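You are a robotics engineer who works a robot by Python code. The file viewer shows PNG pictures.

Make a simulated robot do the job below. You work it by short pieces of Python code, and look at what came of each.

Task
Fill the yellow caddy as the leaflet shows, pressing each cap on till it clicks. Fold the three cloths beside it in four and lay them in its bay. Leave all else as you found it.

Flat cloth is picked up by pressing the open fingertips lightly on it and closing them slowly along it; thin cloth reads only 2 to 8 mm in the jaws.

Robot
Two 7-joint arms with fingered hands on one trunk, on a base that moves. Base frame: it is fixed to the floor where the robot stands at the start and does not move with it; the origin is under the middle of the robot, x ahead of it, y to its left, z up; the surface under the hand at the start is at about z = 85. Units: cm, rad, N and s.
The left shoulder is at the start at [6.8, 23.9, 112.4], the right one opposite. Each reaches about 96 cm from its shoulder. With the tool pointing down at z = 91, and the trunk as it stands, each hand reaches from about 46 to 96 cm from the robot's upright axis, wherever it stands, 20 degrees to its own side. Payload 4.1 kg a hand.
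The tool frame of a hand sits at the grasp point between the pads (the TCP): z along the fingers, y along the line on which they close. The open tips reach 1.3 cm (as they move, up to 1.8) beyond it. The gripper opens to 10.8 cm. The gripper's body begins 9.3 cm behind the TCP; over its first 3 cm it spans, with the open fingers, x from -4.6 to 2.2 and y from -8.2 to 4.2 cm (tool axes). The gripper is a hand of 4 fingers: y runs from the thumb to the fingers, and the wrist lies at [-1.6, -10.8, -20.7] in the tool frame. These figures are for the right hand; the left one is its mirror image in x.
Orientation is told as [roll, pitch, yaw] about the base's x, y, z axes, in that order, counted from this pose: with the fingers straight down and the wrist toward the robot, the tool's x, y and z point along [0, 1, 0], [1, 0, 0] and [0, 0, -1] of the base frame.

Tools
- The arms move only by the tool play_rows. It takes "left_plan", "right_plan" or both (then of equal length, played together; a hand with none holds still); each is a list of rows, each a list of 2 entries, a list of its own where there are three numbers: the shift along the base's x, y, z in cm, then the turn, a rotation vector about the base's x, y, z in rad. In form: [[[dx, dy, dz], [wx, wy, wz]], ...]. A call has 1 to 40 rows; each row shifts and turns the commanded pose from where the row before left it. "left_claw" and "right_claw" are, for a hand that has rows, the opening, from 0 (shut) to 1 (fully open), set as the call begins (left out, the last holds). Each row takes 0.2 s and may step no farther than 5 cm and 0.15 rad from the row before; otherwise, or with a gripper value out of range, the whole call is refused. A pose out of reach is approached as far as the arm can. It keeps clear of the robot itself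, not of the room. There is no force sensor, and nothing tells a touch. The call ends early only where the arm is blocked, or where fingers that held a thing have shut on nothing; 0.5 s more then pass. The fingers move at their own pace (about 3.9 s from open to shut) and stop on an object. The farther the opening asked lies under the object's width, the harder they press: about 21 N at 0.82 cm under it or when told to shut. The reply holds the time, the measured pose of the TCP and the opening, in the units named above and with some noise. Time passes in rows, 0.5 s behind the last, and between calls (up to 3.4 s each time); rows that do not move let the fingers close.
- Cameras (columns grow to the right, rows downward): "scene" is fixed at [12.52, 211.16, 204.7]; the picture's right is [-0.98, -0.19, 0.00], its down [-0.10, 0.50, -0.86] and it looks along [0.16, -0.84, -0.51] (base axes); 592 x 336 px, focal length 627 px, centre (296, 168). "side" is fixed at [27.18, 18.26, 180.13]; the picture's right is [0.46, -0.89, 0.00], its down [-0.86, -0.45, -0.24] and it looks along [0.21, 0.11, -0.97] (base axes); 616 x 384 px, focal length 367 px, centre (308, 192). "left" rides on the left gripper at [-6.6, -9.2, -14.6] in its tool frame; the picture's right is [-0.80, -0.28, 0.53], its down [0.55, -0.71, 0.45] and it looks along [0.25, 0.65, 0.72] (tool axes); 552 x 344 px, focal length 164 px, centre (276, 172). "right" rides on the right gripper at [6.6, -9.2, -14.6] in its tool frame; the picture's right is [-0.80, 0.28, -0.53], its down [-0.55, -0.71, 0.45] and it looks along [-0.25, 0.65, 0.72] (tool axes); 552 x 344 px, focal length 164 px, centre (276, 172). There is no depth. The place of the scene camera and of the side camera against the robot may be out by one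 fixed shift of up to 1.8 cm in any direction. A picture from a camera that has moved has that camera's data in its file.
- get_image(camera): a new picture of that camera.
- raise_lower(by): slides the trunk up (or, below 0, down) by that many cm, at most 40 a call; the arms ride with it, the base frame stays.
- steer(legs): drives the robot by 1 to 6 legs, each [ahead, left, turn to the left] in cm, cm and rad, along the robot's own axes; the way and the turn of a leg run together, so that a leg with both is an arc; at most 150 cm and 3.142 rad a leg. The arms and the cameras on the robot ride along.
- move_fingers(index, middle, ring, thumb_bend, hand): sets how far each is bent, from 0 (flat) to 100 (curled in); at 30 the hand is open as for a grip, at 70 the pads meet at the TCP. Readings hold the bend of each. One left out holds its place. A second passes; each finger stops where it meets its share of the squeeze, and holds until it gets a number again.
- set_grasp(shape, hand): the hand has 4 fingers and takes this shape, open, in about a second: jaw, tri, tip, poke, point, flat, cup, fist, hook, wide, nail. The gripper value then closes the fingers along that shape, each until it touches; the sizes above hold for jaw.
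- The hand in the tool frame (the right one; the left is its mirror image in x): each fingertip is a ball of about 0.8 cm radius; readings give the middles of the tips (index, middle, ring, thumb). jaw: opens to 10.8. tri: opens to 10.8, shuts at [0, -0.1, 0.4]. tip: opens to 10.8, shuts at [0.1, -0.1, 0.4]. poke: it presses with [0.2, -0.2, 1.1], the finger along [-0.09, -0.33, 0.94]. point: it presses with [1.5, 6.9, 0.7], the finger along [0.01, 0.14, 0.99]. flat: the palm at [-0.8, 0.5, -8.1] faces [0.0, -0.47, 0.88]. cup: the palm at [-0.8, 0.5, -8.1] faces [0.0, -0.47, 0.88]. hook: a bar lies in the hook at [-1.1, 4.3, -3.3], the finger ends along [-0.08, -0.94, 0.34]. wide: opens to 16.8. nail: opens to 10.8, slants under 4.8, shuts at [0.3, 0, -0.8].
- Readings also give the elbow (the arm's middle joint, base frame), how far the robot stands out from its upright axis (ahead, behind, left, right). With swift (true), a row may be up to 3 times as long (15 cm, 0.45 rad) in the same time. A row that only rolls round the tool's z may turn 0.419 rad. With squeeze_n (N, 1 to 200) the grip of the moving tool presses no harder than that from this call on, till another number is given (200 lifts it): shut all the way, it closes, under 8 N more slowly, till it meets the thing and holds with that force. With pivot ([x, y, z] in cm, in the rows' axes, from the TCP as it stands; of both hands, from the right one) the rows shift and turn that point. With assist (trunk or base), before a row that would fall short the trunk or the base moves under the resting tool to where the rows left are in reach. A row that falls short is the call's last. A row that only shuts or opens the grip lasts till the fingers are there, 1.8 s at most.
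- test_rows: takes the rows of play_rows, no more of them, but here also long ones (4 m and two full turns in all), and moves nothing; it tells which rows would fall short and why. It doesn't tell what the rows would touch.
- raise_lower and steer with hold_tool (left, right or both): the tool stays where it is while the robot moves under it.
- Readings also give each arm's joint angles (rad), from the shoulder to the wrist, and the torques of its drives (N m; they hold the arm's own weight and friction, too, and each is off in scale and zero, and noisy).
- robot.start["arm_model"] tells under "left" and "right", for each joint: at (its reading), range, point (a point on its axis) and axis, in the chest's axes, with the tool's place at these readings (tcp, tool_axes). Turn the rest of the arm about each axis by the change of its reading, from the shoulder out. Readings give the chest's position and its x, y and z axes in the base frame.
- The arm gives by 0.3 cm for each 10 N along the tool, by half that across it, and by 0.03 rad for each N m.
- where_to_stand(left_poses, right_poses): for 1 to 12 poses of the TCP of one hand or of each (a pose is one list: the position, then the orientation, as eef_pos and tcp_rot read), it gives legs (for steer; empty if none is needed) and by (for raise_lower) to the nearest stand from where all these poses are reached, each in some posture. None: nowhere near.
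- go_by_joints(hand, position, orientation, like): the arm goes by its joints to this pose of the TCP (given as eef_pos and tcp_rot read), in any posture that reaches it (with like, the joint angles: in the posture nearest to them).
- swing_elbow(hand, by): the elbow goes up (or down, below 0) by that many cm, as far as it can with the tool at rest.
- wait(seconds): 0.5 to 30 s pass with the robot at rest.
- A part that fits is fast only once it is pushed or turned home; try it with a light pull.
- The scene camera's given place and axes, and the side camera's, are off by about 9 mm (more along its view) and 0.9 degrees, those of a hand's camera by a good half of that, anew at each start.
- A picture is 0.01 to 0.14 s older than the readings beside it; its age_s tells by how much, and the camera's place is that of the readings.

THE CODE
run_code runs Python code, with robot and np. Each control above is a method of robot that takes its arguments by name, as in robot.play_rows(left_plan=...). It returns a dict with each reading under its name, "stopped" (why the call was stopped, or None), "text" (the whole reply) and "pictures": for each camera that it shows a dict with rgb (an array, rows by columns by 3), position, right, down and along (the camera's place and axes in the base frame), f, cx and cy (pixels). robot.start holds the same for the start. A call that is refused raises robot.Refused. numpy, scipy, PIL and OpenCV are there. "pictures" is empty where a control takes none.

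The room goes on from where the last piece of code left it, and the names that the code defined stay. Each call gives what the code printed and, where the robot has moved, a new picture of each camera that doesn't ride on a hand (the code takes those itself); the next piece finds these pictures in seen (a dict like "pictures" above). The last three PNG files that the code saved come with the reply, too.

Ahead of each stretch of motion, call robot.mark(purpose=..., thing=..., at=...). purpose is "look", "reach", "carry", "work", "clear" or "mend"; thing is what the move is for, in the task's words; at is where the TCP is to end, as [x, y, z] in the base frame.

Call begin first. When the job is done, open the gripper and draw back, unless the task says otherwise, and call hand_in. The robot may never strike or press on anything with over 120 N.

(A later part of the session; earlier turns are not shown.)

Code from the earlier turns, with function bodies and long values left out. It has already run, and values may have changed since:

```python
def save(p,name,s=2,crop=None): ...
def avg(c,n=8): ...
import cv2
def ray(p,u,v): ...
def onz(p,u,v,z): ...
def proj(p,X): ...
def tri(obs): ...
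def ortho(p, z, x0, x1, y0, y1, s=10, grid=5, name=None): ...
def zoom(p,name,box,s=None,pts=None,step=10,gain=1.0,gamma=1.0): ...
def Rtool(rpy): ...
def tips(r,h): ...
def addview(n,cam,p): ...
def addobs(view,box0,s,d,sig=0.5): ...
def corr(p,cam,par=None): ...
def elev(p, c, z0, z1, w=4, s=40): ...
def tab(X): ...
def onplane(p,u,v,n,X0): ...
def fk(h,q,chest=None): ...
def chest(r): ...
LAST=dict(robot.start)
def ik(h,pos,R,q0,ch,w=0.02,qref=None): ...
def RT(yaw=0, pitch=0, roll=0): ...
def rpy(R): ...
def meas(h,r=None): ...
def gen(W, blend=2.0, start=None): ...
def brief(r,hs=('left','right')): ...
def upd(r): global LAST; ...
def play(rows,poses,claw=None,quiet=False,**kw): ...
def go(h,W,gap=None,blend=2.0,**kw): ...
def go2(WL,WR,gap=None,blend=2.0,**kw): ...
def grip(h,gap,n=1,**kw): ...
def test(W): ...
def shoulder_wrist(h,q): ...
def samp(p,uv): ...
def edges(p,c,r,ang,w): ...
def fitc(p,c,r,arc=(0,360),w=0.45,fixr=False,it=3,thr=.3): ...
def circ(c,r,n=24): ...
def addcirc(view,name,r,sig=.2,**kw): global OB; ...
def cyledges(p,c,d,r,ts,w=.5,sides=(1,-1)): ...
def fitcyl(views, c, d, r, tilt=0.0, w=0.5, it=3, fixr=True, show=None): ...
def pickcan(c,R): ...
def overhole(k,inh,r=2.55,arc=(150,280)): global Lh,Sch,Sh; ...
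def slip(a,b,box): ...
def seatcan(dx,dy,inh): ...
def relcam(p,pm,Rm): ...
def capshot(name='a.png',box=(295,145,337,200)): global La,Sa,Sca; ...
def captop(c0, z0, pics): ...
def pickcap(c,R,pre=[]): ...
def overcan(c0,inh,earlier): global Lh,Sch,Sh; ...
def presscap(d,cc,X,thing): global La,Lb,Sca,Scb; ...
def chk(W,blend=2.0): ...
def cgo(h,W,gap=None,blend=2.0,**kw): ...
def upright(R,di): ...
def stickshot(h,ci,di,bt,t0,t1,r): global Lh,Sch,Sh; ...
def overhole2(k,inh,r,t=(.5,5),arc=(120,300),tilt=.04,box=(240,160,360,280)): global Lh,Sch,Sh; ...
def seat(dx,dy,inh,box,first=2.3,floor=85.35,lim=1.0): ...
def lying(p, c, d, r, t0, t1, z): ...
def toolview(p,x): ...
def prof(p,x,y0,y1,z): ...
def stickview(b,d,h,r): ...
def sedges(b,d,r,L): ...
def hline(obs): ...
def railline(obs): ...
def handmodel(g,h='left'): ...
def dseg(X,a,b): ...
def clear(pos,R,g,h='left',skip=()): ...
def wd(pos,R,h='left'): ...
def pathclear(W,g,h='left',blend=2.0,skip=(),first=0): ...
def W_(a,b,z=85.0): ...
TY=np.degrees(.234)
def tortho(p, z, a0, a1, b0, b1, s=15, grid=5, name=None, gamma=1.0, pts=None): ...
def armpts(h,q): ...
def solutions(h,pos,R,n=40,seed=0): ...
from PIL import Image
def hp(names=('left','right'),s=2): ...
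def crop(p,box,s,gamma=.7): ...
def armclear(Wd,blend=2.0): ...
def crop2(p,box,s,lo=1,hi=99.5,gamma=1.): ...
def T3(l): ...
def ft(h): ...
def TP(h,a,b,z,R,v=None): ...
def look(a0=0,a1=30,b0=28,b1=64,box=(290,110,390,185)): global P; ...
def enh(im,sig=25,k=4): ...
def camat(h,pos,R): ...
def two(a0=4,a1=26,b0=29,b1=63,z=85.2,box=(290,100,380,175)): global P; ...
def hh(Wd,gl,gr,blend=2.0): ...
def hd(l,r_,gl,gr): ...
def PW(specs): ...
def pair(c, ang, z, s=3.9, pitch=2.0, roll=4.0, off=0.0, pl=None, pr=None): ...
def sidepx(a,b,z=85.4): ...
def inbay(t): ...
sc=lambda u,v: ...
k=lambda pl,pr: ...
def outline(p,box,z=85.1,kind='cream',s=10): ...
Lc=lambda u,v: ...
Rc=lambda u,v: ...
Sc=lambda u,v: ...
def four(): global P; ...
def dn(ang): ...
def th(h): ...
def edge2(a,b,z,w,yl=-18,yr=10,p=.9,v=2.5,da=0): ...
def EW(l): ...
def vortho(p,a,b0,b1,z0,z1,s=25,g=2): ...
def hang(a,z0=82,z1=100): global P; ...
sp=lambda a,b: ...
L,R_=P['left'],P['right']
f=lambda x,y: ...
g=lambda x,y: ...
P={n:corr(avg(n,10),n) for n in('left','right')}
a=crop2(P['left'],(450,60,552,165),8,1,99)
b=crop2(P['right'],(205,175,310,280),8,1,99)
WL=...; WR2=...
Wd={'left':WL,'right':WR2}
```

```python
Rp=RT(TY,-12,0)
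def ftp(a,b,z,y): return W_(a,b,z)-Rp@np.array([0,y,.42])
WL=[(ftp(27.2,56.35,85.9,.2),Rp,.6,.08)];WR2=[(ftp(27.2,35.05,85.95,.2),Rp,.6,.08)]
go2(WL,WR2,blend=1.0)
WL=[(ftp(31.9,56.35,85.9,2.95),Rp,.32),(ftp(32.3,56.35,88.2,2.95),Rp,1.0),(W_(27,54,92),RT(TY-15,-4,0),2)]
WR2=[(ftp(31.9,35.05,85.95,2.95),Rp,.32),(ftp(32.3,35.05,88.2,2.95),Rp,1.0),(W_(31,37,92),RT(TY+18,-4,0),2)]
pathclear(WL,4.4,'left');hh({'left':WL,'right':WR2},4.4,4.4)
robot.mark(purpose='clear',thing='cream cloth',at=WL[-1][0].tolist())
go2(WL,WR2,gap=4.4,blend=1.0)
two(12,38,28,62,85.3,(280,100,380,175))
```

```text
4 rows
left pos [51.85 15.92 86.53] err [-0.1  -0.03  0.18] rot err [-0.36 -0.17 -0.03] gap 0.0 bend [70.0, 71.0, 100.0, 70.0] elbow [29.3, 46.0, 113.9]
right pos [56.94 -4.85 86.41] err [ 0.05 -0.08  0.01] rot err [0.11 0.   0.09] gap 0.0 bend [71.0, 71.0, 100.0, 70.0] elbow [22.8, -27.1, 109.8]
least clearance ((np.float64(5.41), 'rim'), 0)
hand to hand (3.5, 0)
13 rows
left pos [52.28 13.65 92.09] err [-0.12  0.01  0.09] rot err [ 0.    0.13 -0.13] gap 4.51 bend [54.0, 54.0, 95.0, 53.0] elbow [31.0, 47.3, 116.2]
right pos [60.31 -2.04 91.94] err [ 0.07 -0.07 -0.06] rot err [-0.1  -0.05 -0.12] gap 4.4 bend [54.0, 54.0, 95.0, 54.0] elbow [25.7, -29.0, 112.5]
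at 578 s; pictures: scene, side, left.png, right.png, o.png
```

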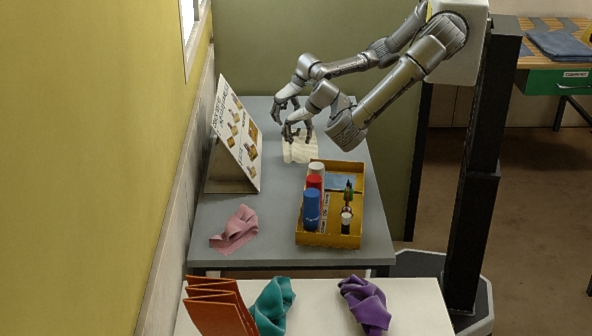

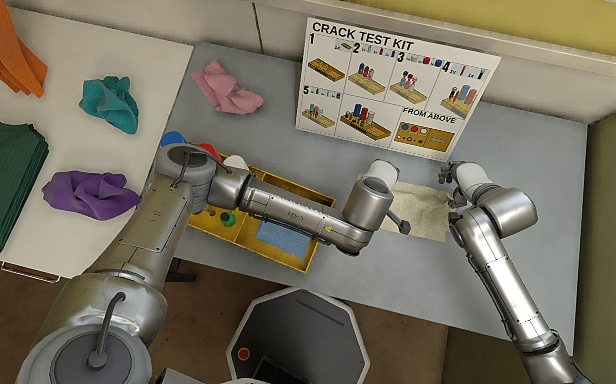

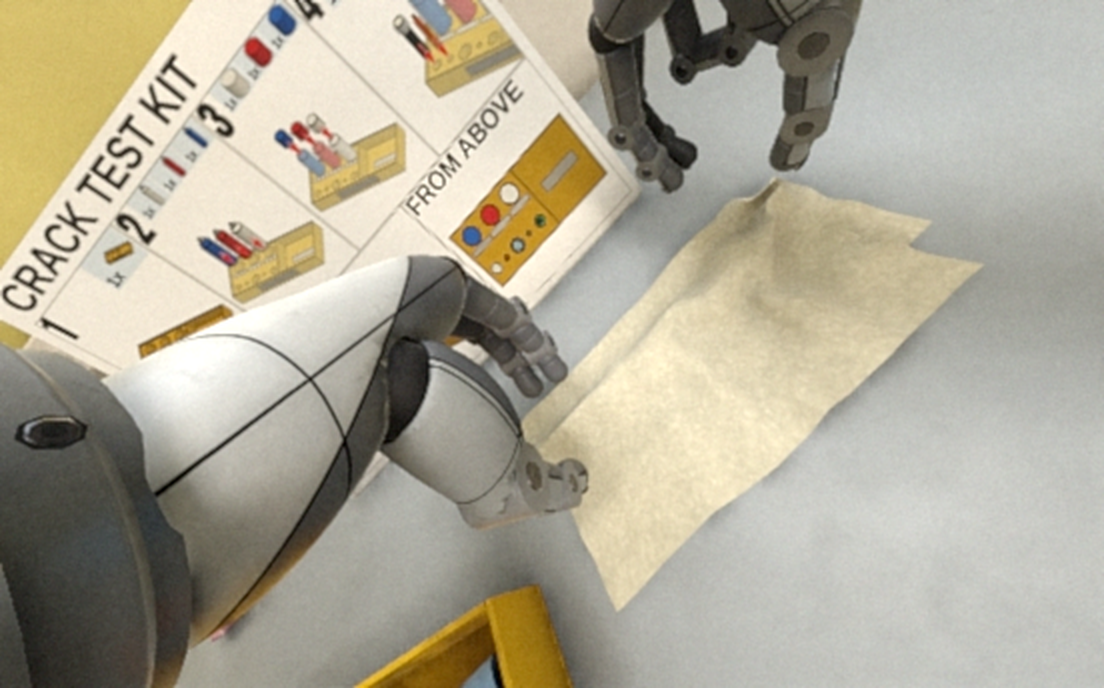

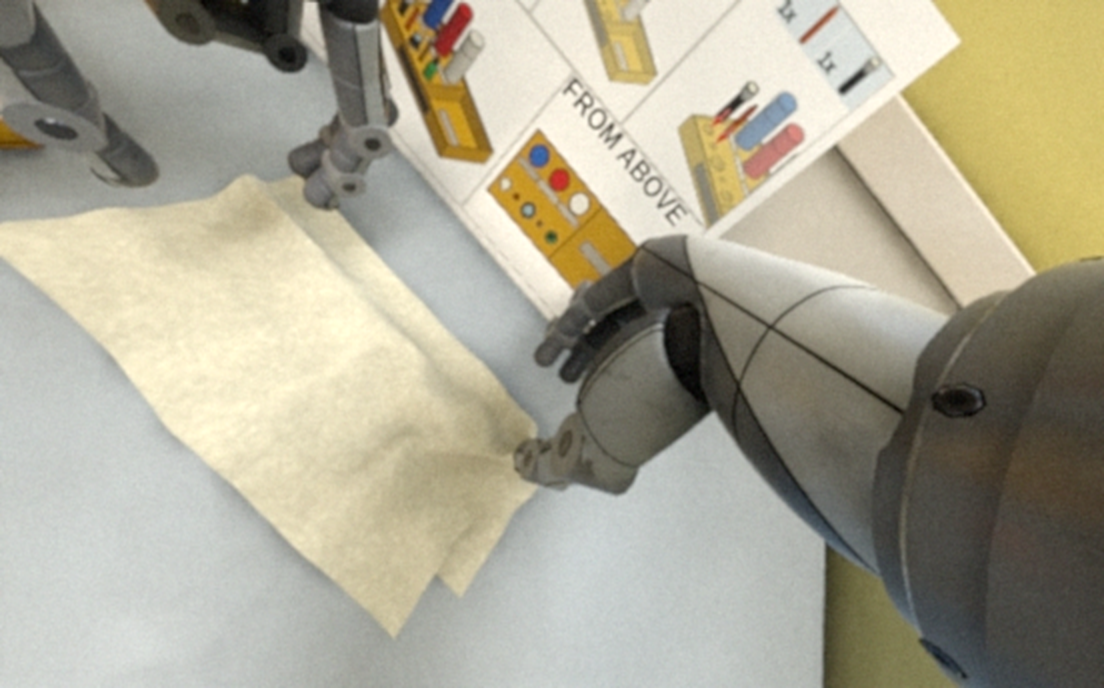

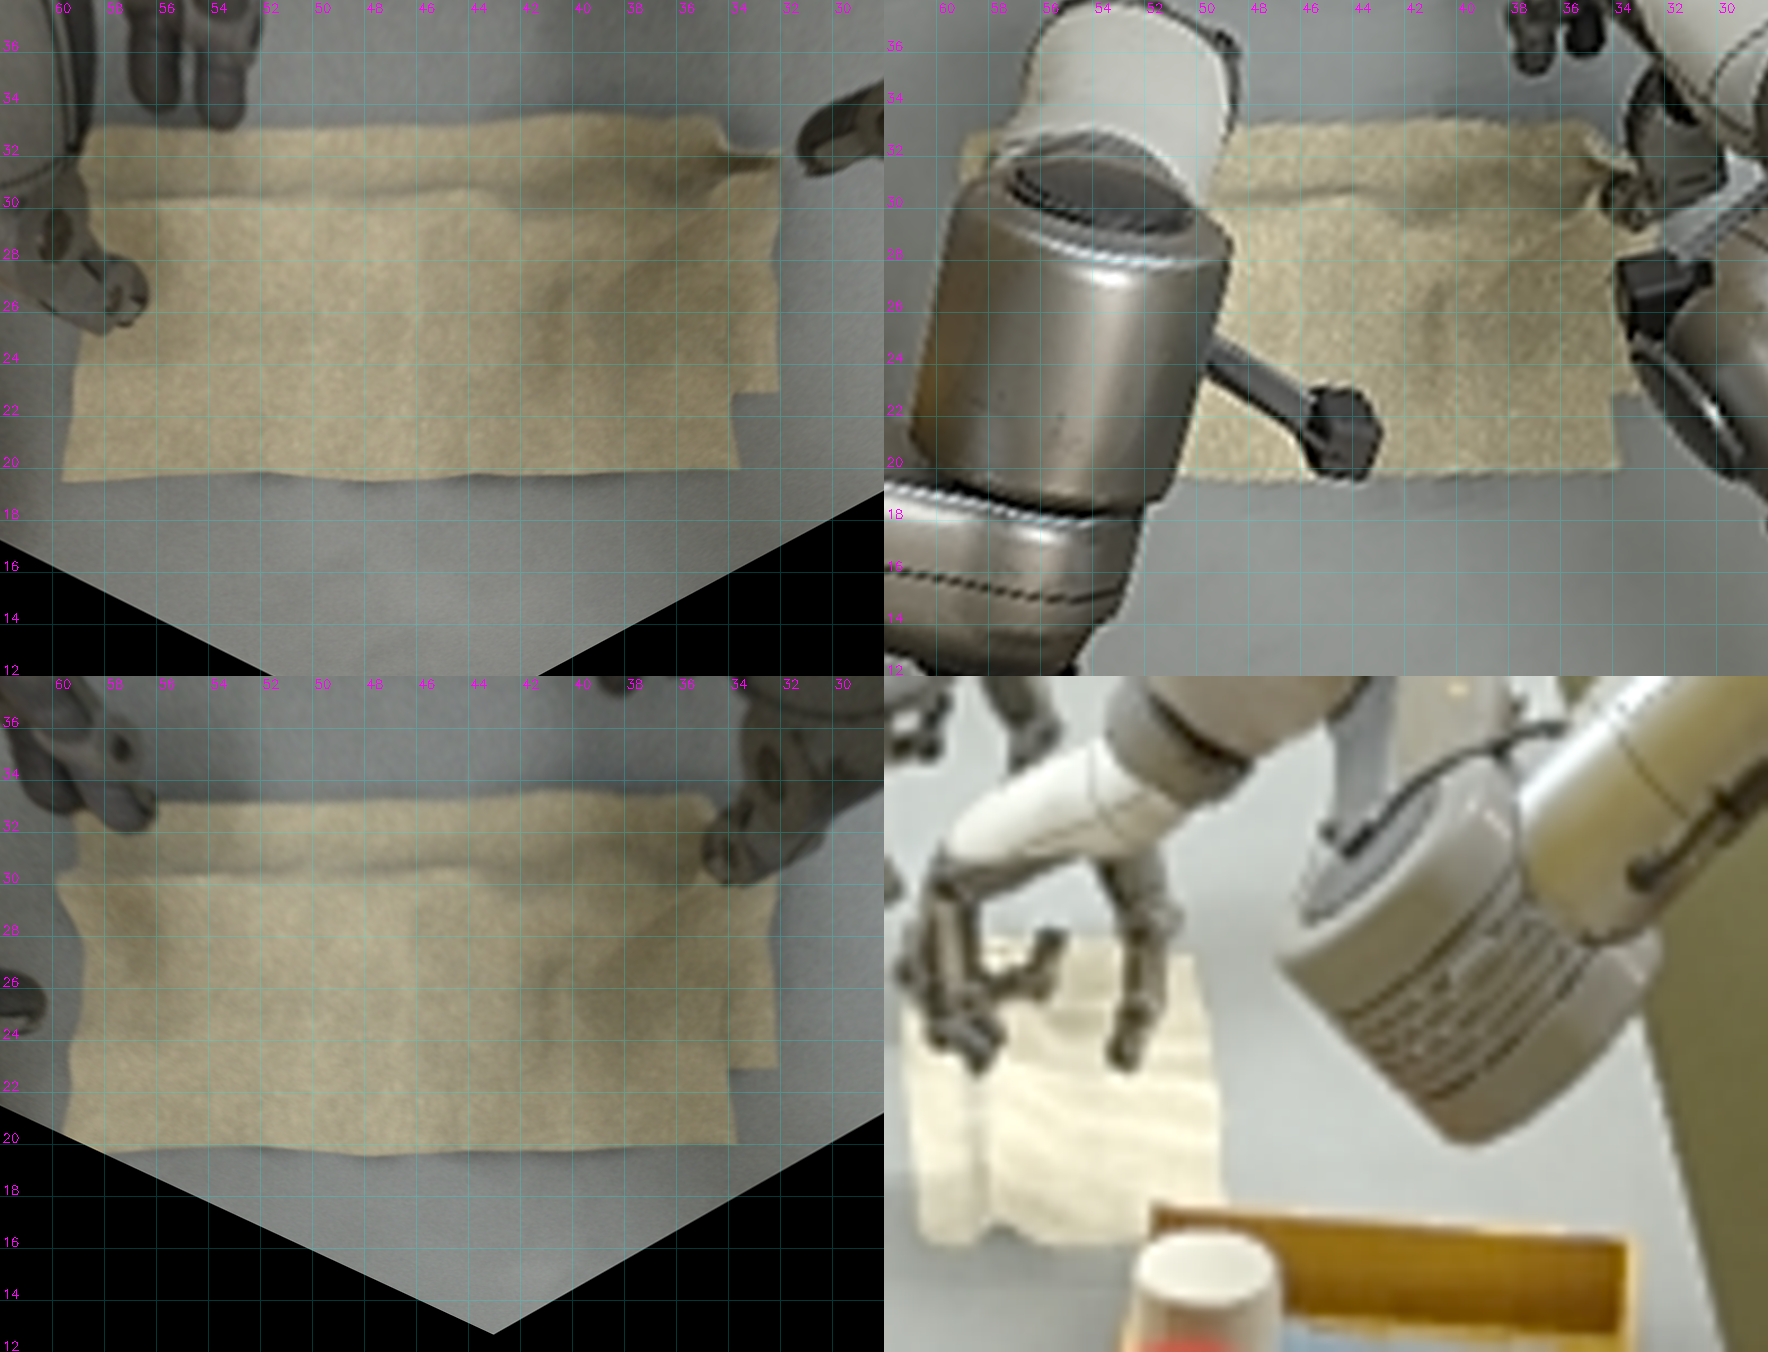

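```python
for sp_ in(6.6,6.9,7.2):
    for rl,rr in((4,4),(5,7),(6,9)):
        o=[]
        for dz,gl,gr in((0,7.5,5.5),(0,7.5,0),(3.5,7.5,0),(3.5,0,0),(0,0,0),(-3,7.5,5.5)):
            o.append(hd((W_(32-sp_,45.8,86.1),RT(TY-90,1.2,rl)),(W_(32,46.2,86.1+dz),RT(TY+90,1.2,rr)),gl,gr))
        print(sp_,rl,rr,o)
```

```text
6.6 4 4 [0.77, 0.77, 0.76, 0.76, 0.77, 0.93]
6.6 5 7 [1.5, 1.5, 1.39, 1.39, 1.5, 1.67]
6.6 6 9 [2.04, 2.04, 1.85, 1.85, 2.04, 2.24]
6.9 4 4 [1.06, 1.06, 1.04, 1.04, 1.06, 1.2]
6.9 5 7 [1.79, 1.79, 1.68, 1.68, 1.79, 1.95]
6.9 6 9 [2.34, 2.34, 2.12, 2.12, 2.34, 2.52]
7.2 4 4 [1.34, 1.34, 1.32, 1.32, 1.34, 1.48]
7.2 5 7 [2.08, 2.08, 1.96, 1.96, 2.08, 2.24]
7.2 6 9 [2.63, 2.63, 2.39, 2.39, 2.63, 2.81]
at 578 s; pictures: none, as the robot has not moved
```

```python
RLn=RT(TY-90,1.2,5);RRf=RT(TY+90,1.2,7)
pn=W_(25.2,45.85,86.1);pf=W_(32.1,46.05,86.2)
WL=[(W_(23.5,51,93),RT(TY-50,0,0),2.4,.14),(W_(24.4,46,92.5),RLn,2.4,.14),(W_(25.0,45.85,91.5),RLn,1.3)]
WR2=[(W_(32.6,41,92.5),RT(TY+50,0,0),2.4,.14),(W_(32.8,46,91),RRf,2.4,.14),(pf+[0,0,2.6],RRf,1.3)]
Wd={'left':WL,'right':WR2}
ok=chk(Wd);armclear(Wd);hh(Wd,7.5,5.3);pathclear(WR2,5.3,'right')
if ok:
    robot.mark(purpose='reach',thing='cream cloth',at=pf.tolist())
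    go2(WL,WR2,gap=(7.5,5.3))
    for h in('left','right'): print(h,tab(tips(LAST,h)).round(2).tolist())
    two(12,38,28,62,85.3,(270,100,370,175))
```

```text
left 14 rows; wrist distance 49.7..56.8 max step 1.01 0.131
right 14 rows; wrist distance 56.8..70.6 max step 0.97 0.131
in reach
left arm clearance (np.float64(8.9), 'hDev', 0) ik err 0.00 end q [ 1.12  0.56 -1.8   1.69  0.56 -0.41  0.6 ] elbow [ 23.  87. 128.]
right arm clearance (np.float64(11.8), 'partition', 5) ik err 0.00 end q [ 0.88  0.31 -0.94  1.02  1.57 -1.24 -1.19] elbow [  5.  26. 120.]
hand to hand (2.0, 14)
least clearance ((np.float64(7.19), 'leaflet'), 3)
14 rows
left pos [52.28  5.31 91.56] err [-0.07  0.06  0.06] rot err [-0.17 -0.03  0.1 ] gap 7.44 bend [42.0, 43.0, 95.0, 43.0] elbow [39.9, 45.3, 127.7]
right pos [59.28  7.02 88.67] err [ 0.07 -0.07 -0.13] rot err [ 0.14 -0.09  0.01] gap 5.11 bend [51.0, 51.0, 95.0, 51.0] elbow [37.3, -19.7, 120.2]
left [[24.13, 41.43, 91.12], [25.94, 41.53, 91.4], [27.09, 46.86, 97.71], [25.47, 50.41, 91.25]]
right [[31.16, 49.4, 88.49], [33.05, 49.45, 88.25], [35.55, 45.06, 94.31], [32.4, 42.43, 88.28]]
at 582 s; pictures: scene, side, left.png, right.png, o.png
```

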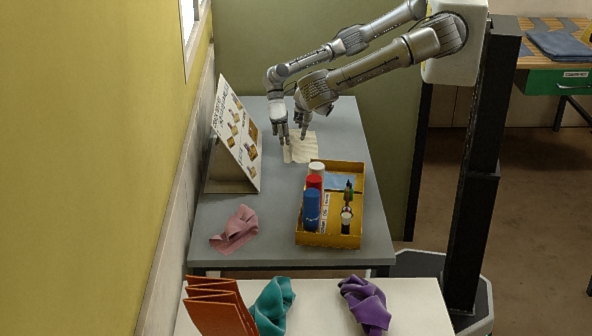

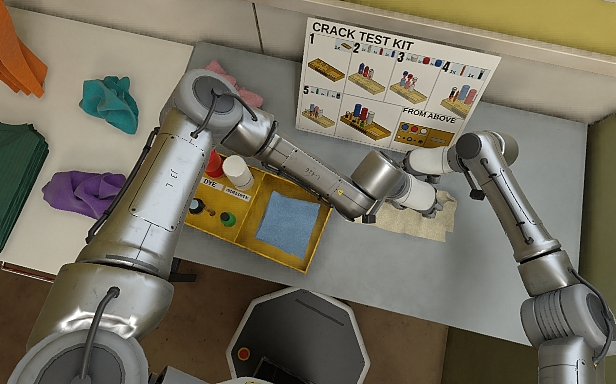

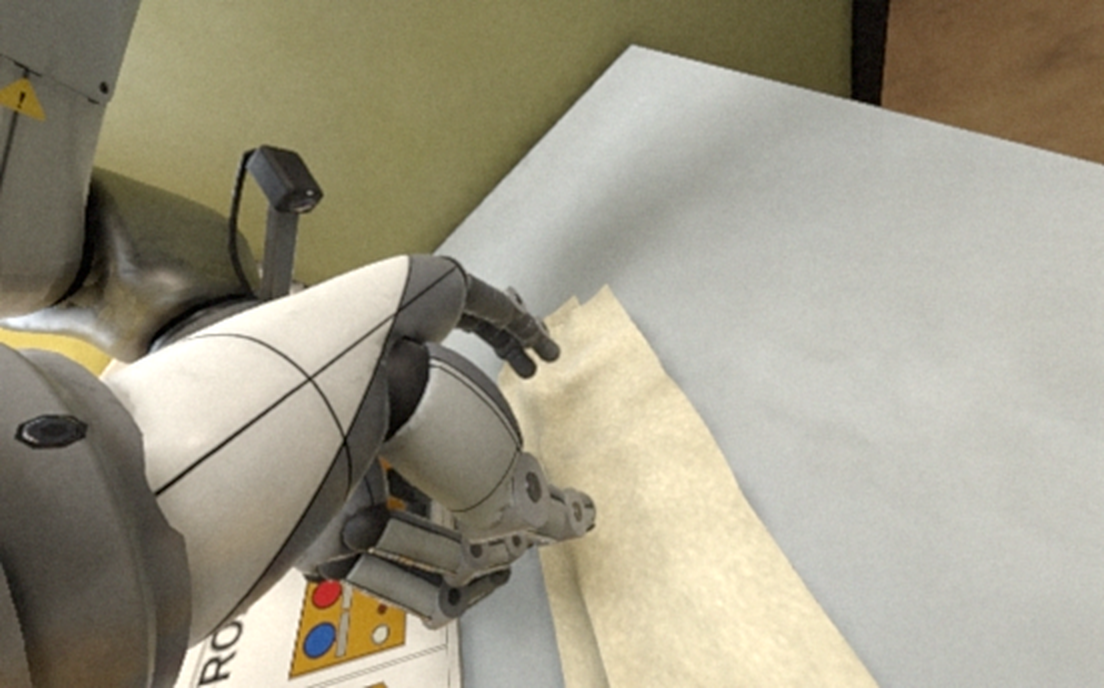

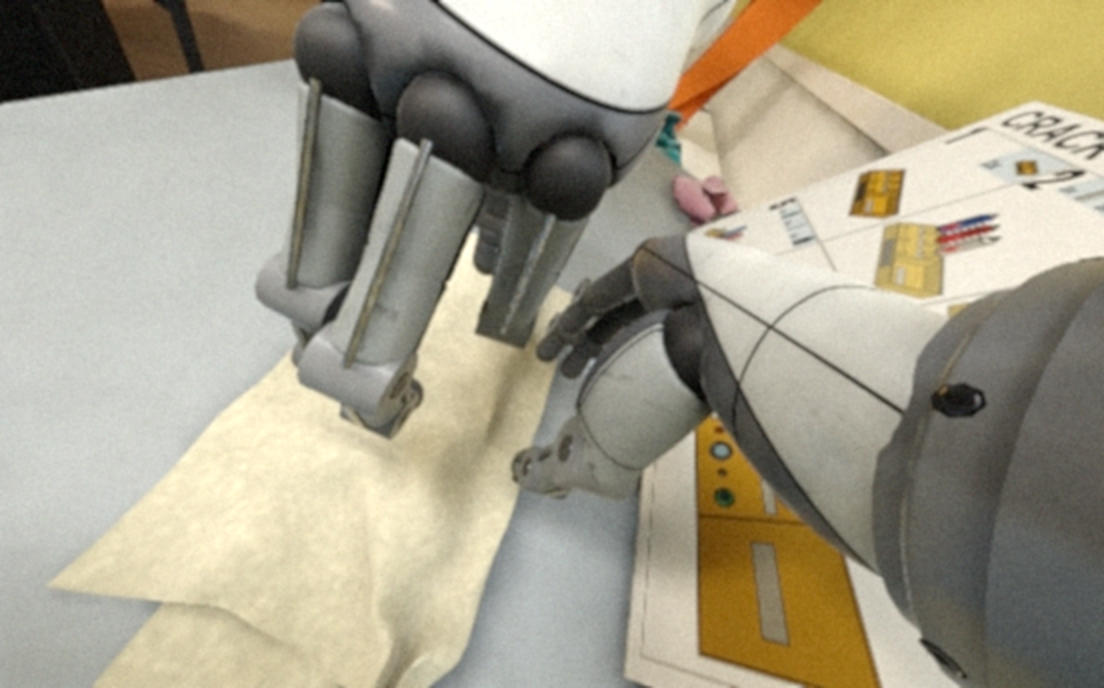

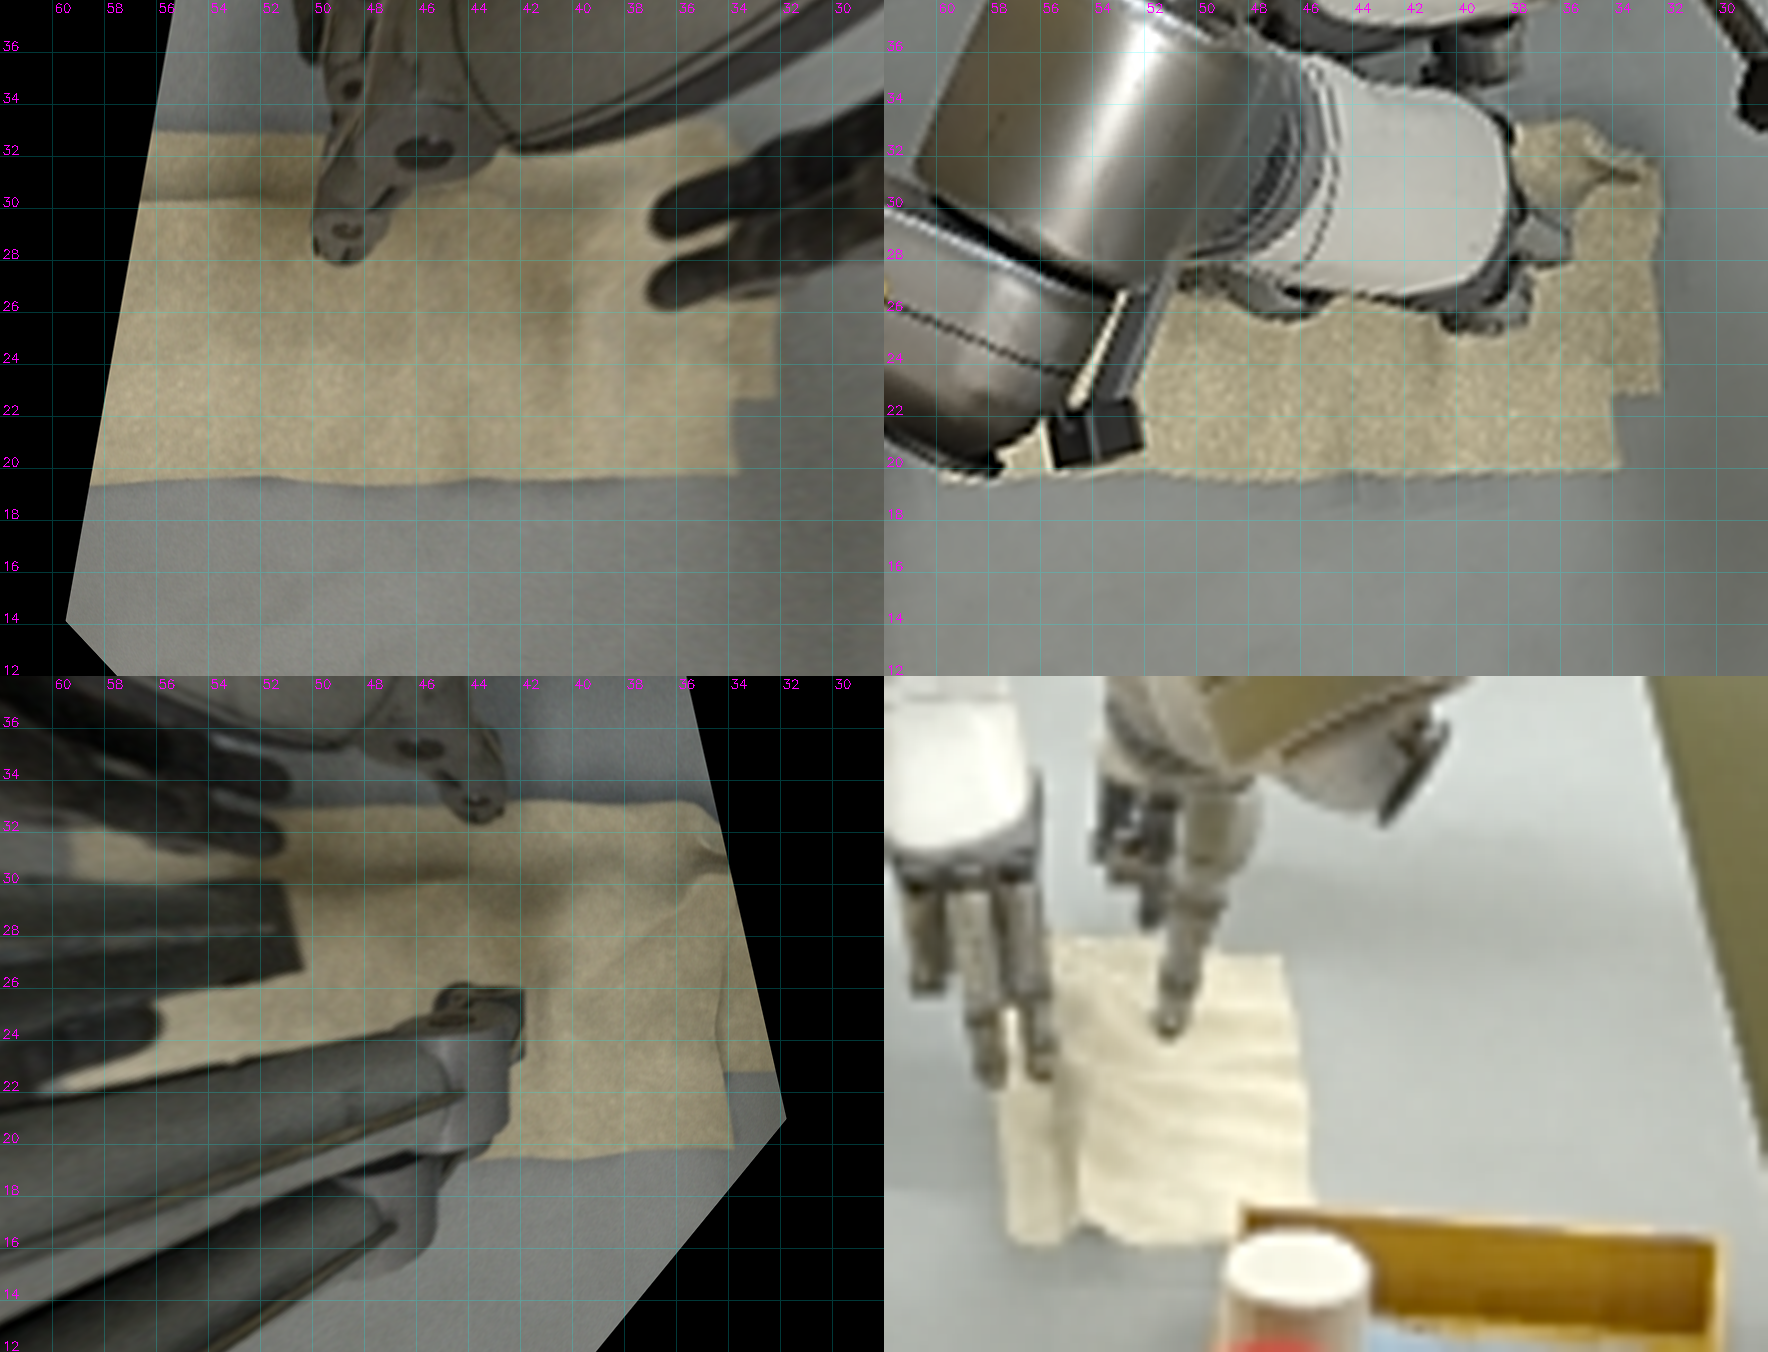

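```python
pf=W_(31.65,46.1,86.2)
go('right',[(pf,None,1.0)],blend=1.5);print(tab(tips(LAST,'right')).round(2).tolist())
grip('right',0,1,squeeze_n=7);print(tab(tips(LAST,'right')).round(2).tolist())
robot.mark(purpose='work',thing='cream cloth',at=W_(31.7,46.7,90).tolist())
go('right',[(W_(31.7,46.7,90),None,.9)],blend=1.5)
two(12,38,28,62,85.3,(270,100,370,175))
```

```text
5 rows
right pos [58.87  6.98 86.44] err [ 0.11 -0.05  0.24] rot err [-0.04 -0.31 -0.11] gap 5.25 bend [51.0, 51.0, 95.0, 50.0] elbow [37.0, -18.5, 119.4]
[[30.75, 49.46, 86.24], [32.65, 49.5, 86.01], [35.12, 45.13, 92.09], [31.99, 42.48, 86.06]]
1 rows
right pos [58.93  7.   86.48] err [ 0.17 -0.03  0.28] rot err [ 0.07 -0.29  0.01] gap 0.0 bend [70.0, 71.0, 98.0, 70.0] elbow [37.0, -18.5, 119.4]
[[30.74, 46.12, 86.19], [32.72, 46.4, 86.07], [35.29, 45.26, 92.49], [31.82, 44.75, 86.08]]
6 rows
right pos [58.71  7.5  89.96] err [ 0.04 -0.13 -0.04] rot err [ 0.16 -0.15  0.01] gap 0.0 bend [70.0, 71.0, 100.0, 70.0] elbow [37.4, -20.7, 120.6]
at 588 s; pictures: scene, side, left.png, right.png, o.png
```

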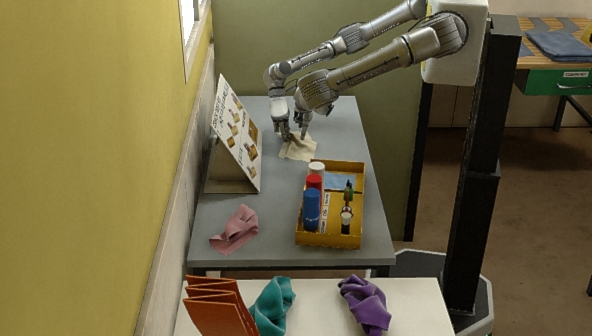

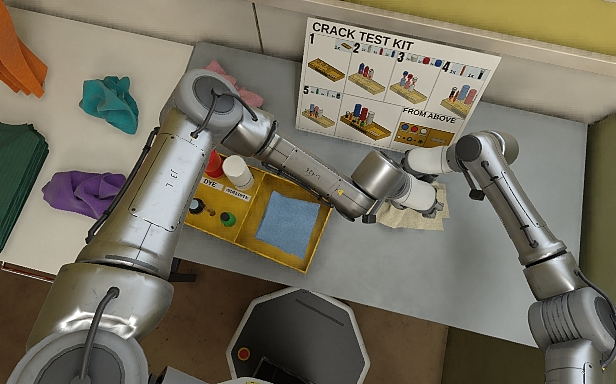

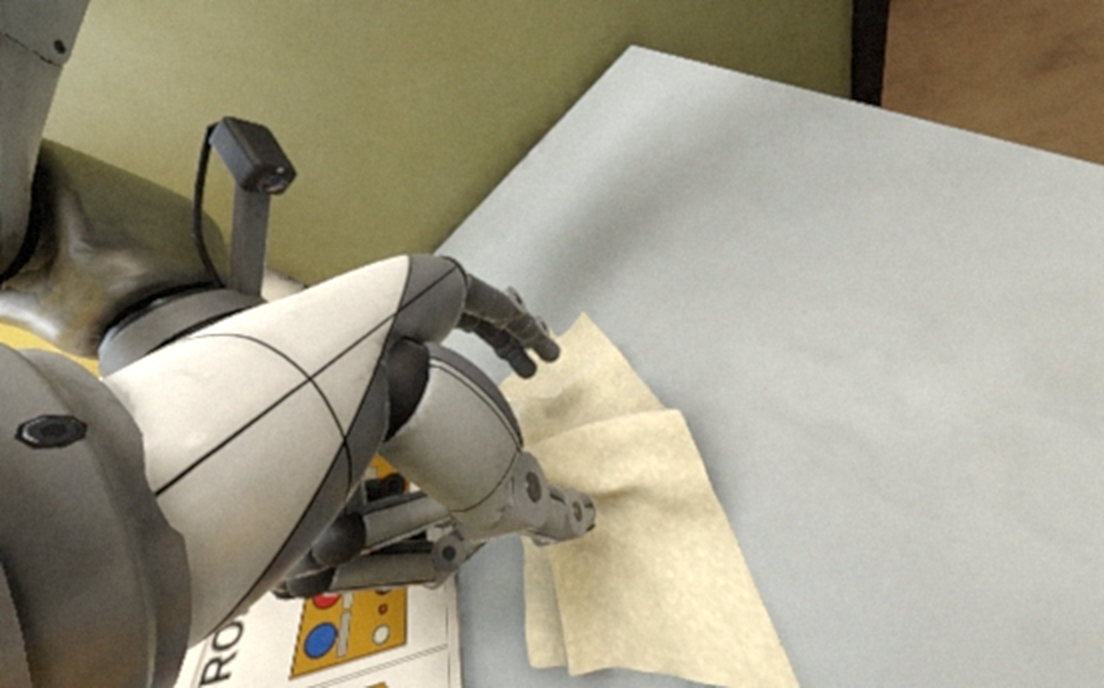

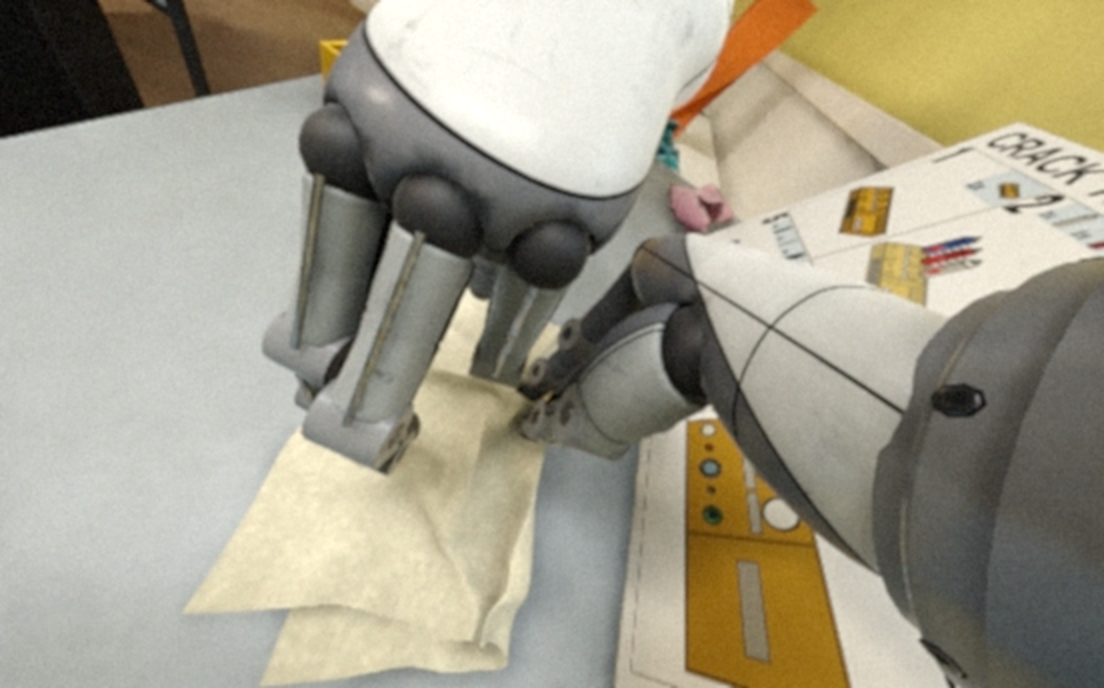

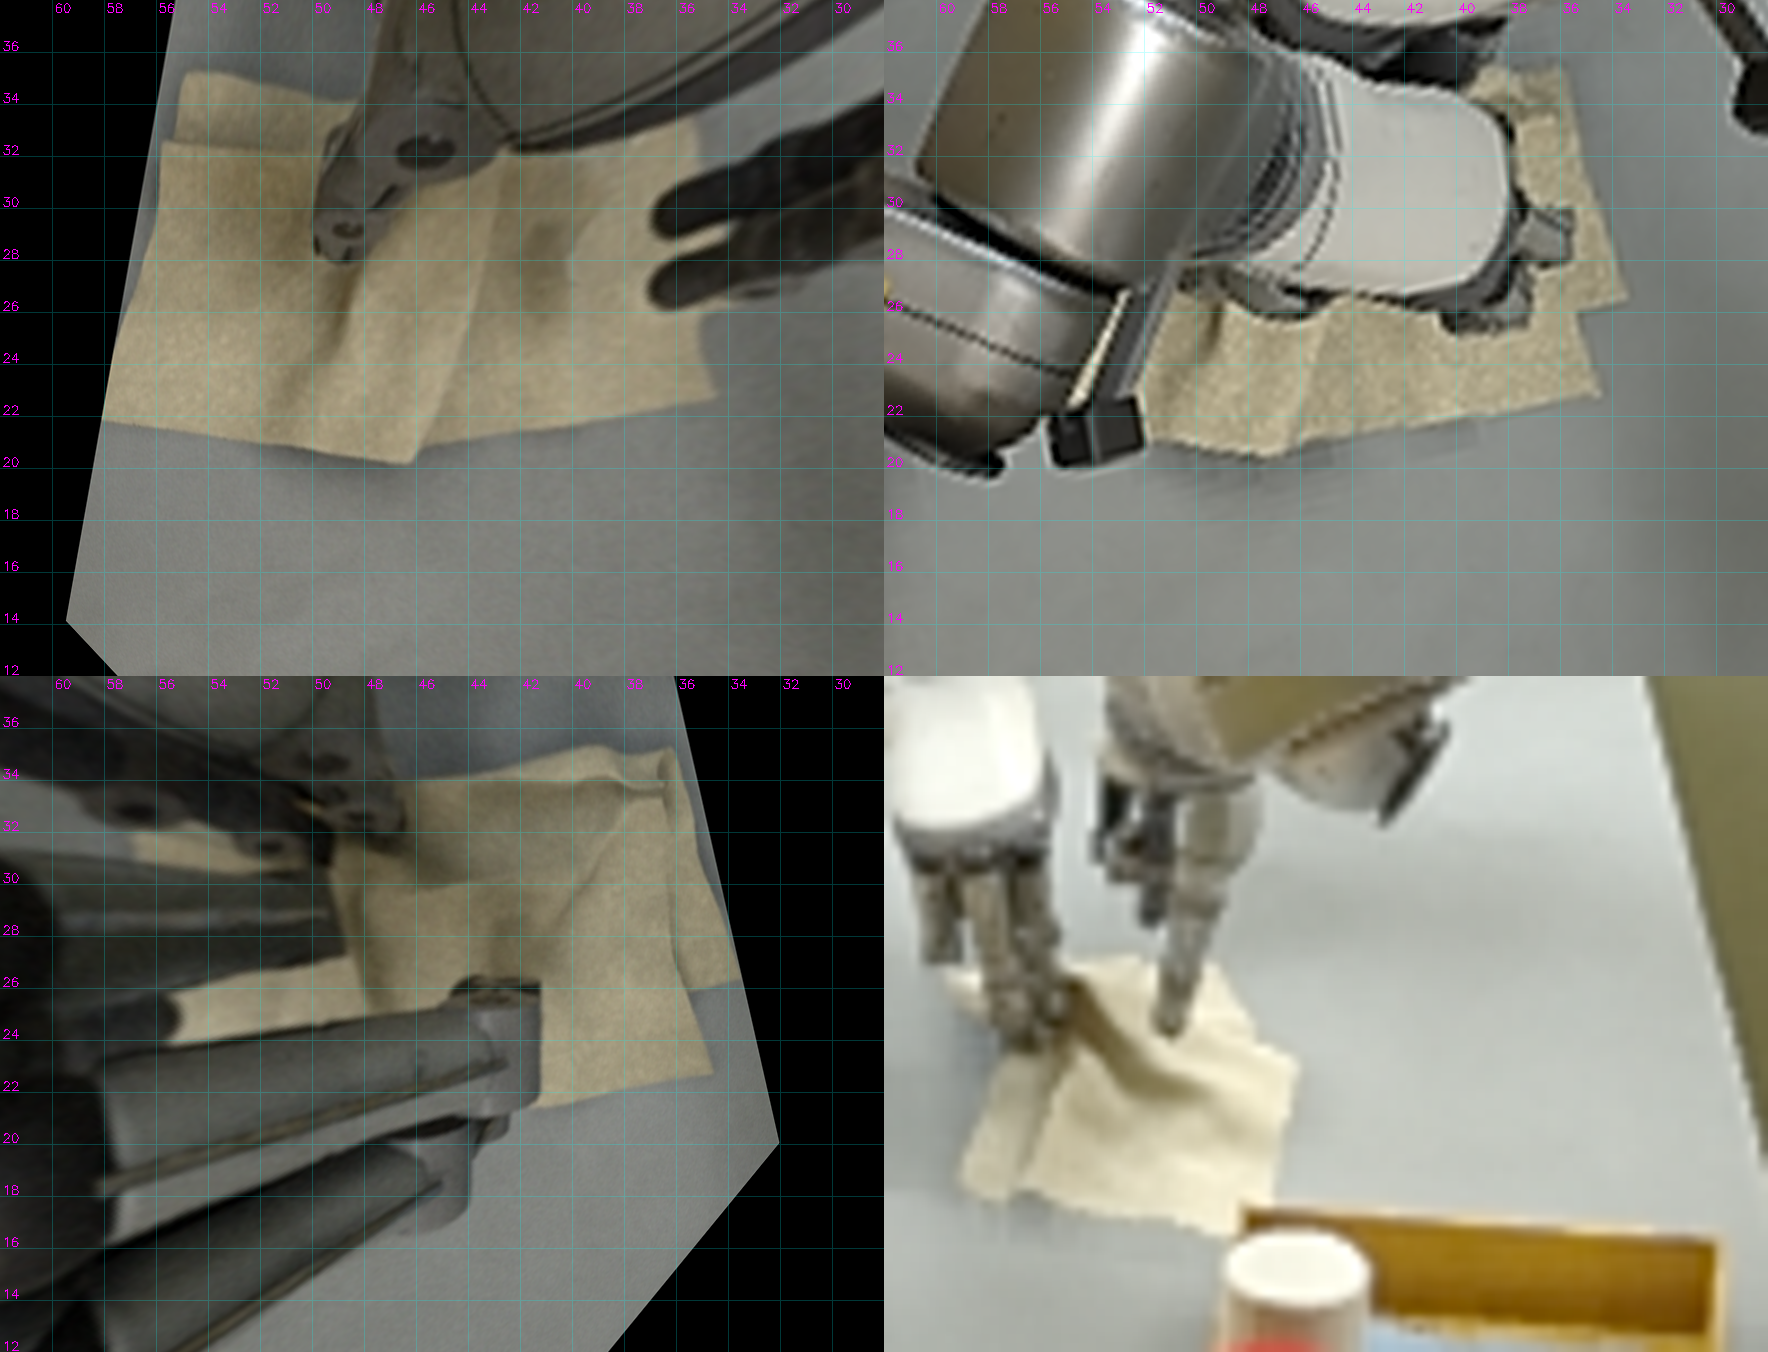

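```python
for an in(25.6,26.0,26.4):
    for rl,rr,z in((5,7,90),(7,12,90),(7,16,90),(9,16,90),(9,20,90)):
        Rr=RT(TY+90,1.2,rr);pr=W_(31.7,46.7,z)
        o=[hd((W_(an,47,zz),RT(TY-90,1.2,rl)),(pr,Rr),g,0) for zz,g in((86.1,6),(86.1,0),(88,0),(90,0),(91.5,6))]
        print(an,rl,rr,o,wd(pr,Rr,'right'))
P={n:corr(avg(n,10),n) for n in('left','right','side')}
Image.fromarray(np.hstack([crop2(P['left'],(245,140,415,344),4.5,2,99.8),cv2.resize(tortho(P['side'],85.4,17,30,42,56,60,1),(990,918))])).save('o.png')
print(T3([(P['left'],681/2,410/2),(P['side'],*proj(P['side'],W_(20.4,47.4,85.3)))]))
```

```text
25.6 5 7 [0.85, 0.85, 0.75, 0.94, 0.81] 69.5
25.6 7 12 [1.13, 1.13, 1.9, 2.23, 2.17] 71.3
25.6 7 16 [1.1, 1.1, 1.88, 2.42, 2.97] 72.7
25.6 9 16 [1.26, 1.26, 2.03, 2.41, 3.12] 72.7
25.6 9 20 [1.24, 1.24, 1.98, 2.41, 3.45] 74.2
26.0 5 7 [0.49, 0.49, 0.36, 0.55, 0.41] 69.5
26.0 7 12 [0.75, 0.75, 1.57, 1.83, 1.77] 71.3
26.0 7 16 [0.73, 0.73, 1.58, 2.04, 2.57] 72.7
26.0 9 16 [0.88, 0.88, 1.74, 2.03, 2.74] 72.7
26.0 9 20 [0.86, 0.86, 1.68, 2.03, 3.07] 74.2
26.4 5 7 [0.13, 0.13, -0.04, 0.17, 0.01] 69.5
26.4 7 12 [0.38, 0.38, 1.22, 1.44, 1.37] 71.3
26.4 7 16 [0.35, 0.35, 1.32, 1.67, 2.17] 72.7
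26.4 9 16 [0.5, 0.5, 1.47, 1.66, 2.37] 72.7
26.4 9 20 [0.48, 0.48, 1.41, 1.66, 2.7] 74.2
(array([19.39, 48.38, 90.33]), array([[-0.3,  0.1],
       [-0. ,  0.1]]))
at 588 s; pictures: o.png
```

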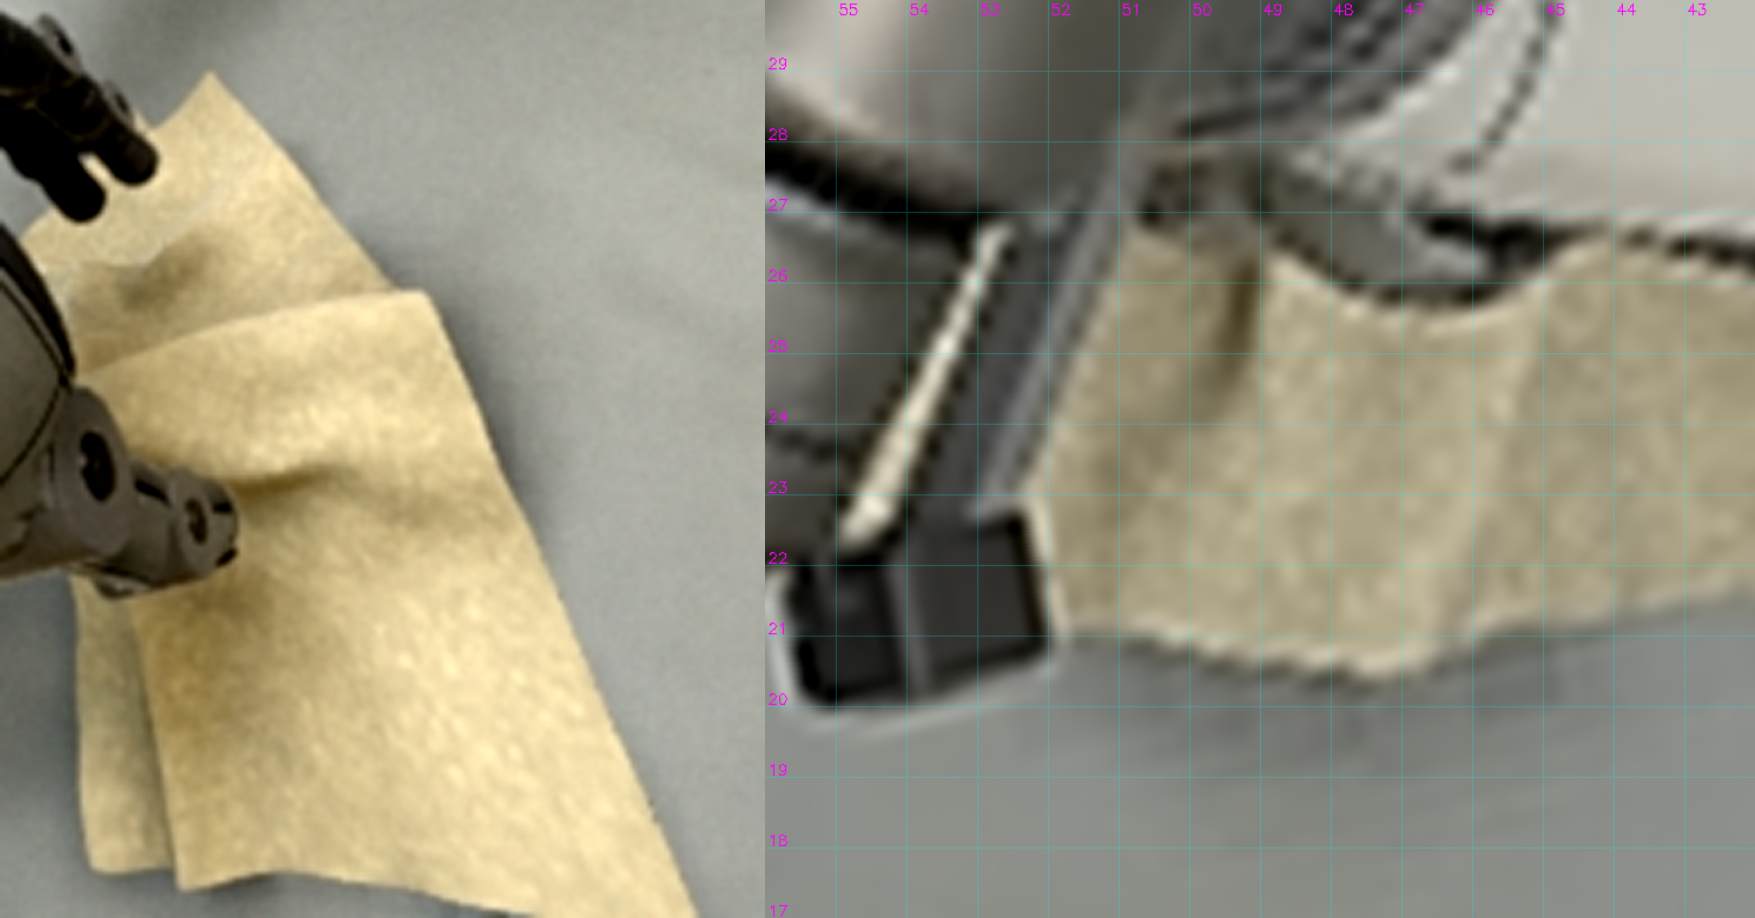

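```python
RLn=RT(TY-89,1.2,8);RRf=RT(TY+90,1.2,11);pn=W_(25.95,46.3,86.12)
WL=[(W_(25.5,46.3,88.6),RLn,1.2),(pn,None,.8)];WR2=[(W_(31.8,46.7,90),RRf,1),(None,None,1)]
Wd={'left':WL,'right':WR2}
ok=chk(Wd);hh(Wd,6.4,0)
if ok:
    robot.mark(purpose='reach',thing='cream cloth',at=pn.tolist())
    go2(WL,WR2,gap=(6.4,0),blend=1.5);print(tab(tips(LAST,'left')).round(2).tolist())
    two(16,38,30,60,85.3,(270,100,370,175));o1=np.array(Image.open('o.png'))
    grip('left',0,1,squeeze_n=7);print(tab(tips(LAST,'left')).round(2).tolist())
    Image.fromarray(o1).save('z.png')
    two(16,38,30,60,85.3,(270,100,370,175));Image.fromarray(o1).save('z.png')
```

```text
left 8 rows; wrist distance 56.7..59.4 max step 1.11 0.020
right 8 rows; wrist distance 69.5..71.0 max step 0.04 0.025
in reach
hand to hand (1.2, 8)
8 rows
left pos [53.05  5.9  86.38] err [-0.12 -0.01  0.26] rot err [-0.25  0.27 -0.39] gap 6.4 bend [46.0, 46.0, 95.0, 46.0] elbow [37.9, 44.5, 123.3]
right pos [58.77  7.58 89.88] err [ 0.01 -0.07 -0.12] rot err [-0.07 -0.19 -0.11] gap 0.0 bend [70.0, 71.0, 100.0, 70.0] elbow [38.2, -18.6, 121.2]
[[24.99, 42.22, 85.92], [26.84, 42.37, 86.23], [27.67, 47.27, 92.62], [26.18, 50.35, 86.06]]
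1 rows
left pos [53.09  5.9  86.48] err [-0.08 -0.01  0.36] rot err [-0.05  0.2  -0.39] gap 0.0 bend [69.0, 71.0, 99.0, 70.0] elbow [38.0, 44.5, 123.4]
[[24.99, 46.05, 85.97], [26.8, 46.03, 86.06], [27.66, 47.3, 93.37], [25.93, 47.66, 86.1]]
at 594 s; pictures: scene, side, right.png, o.png, z.png
```

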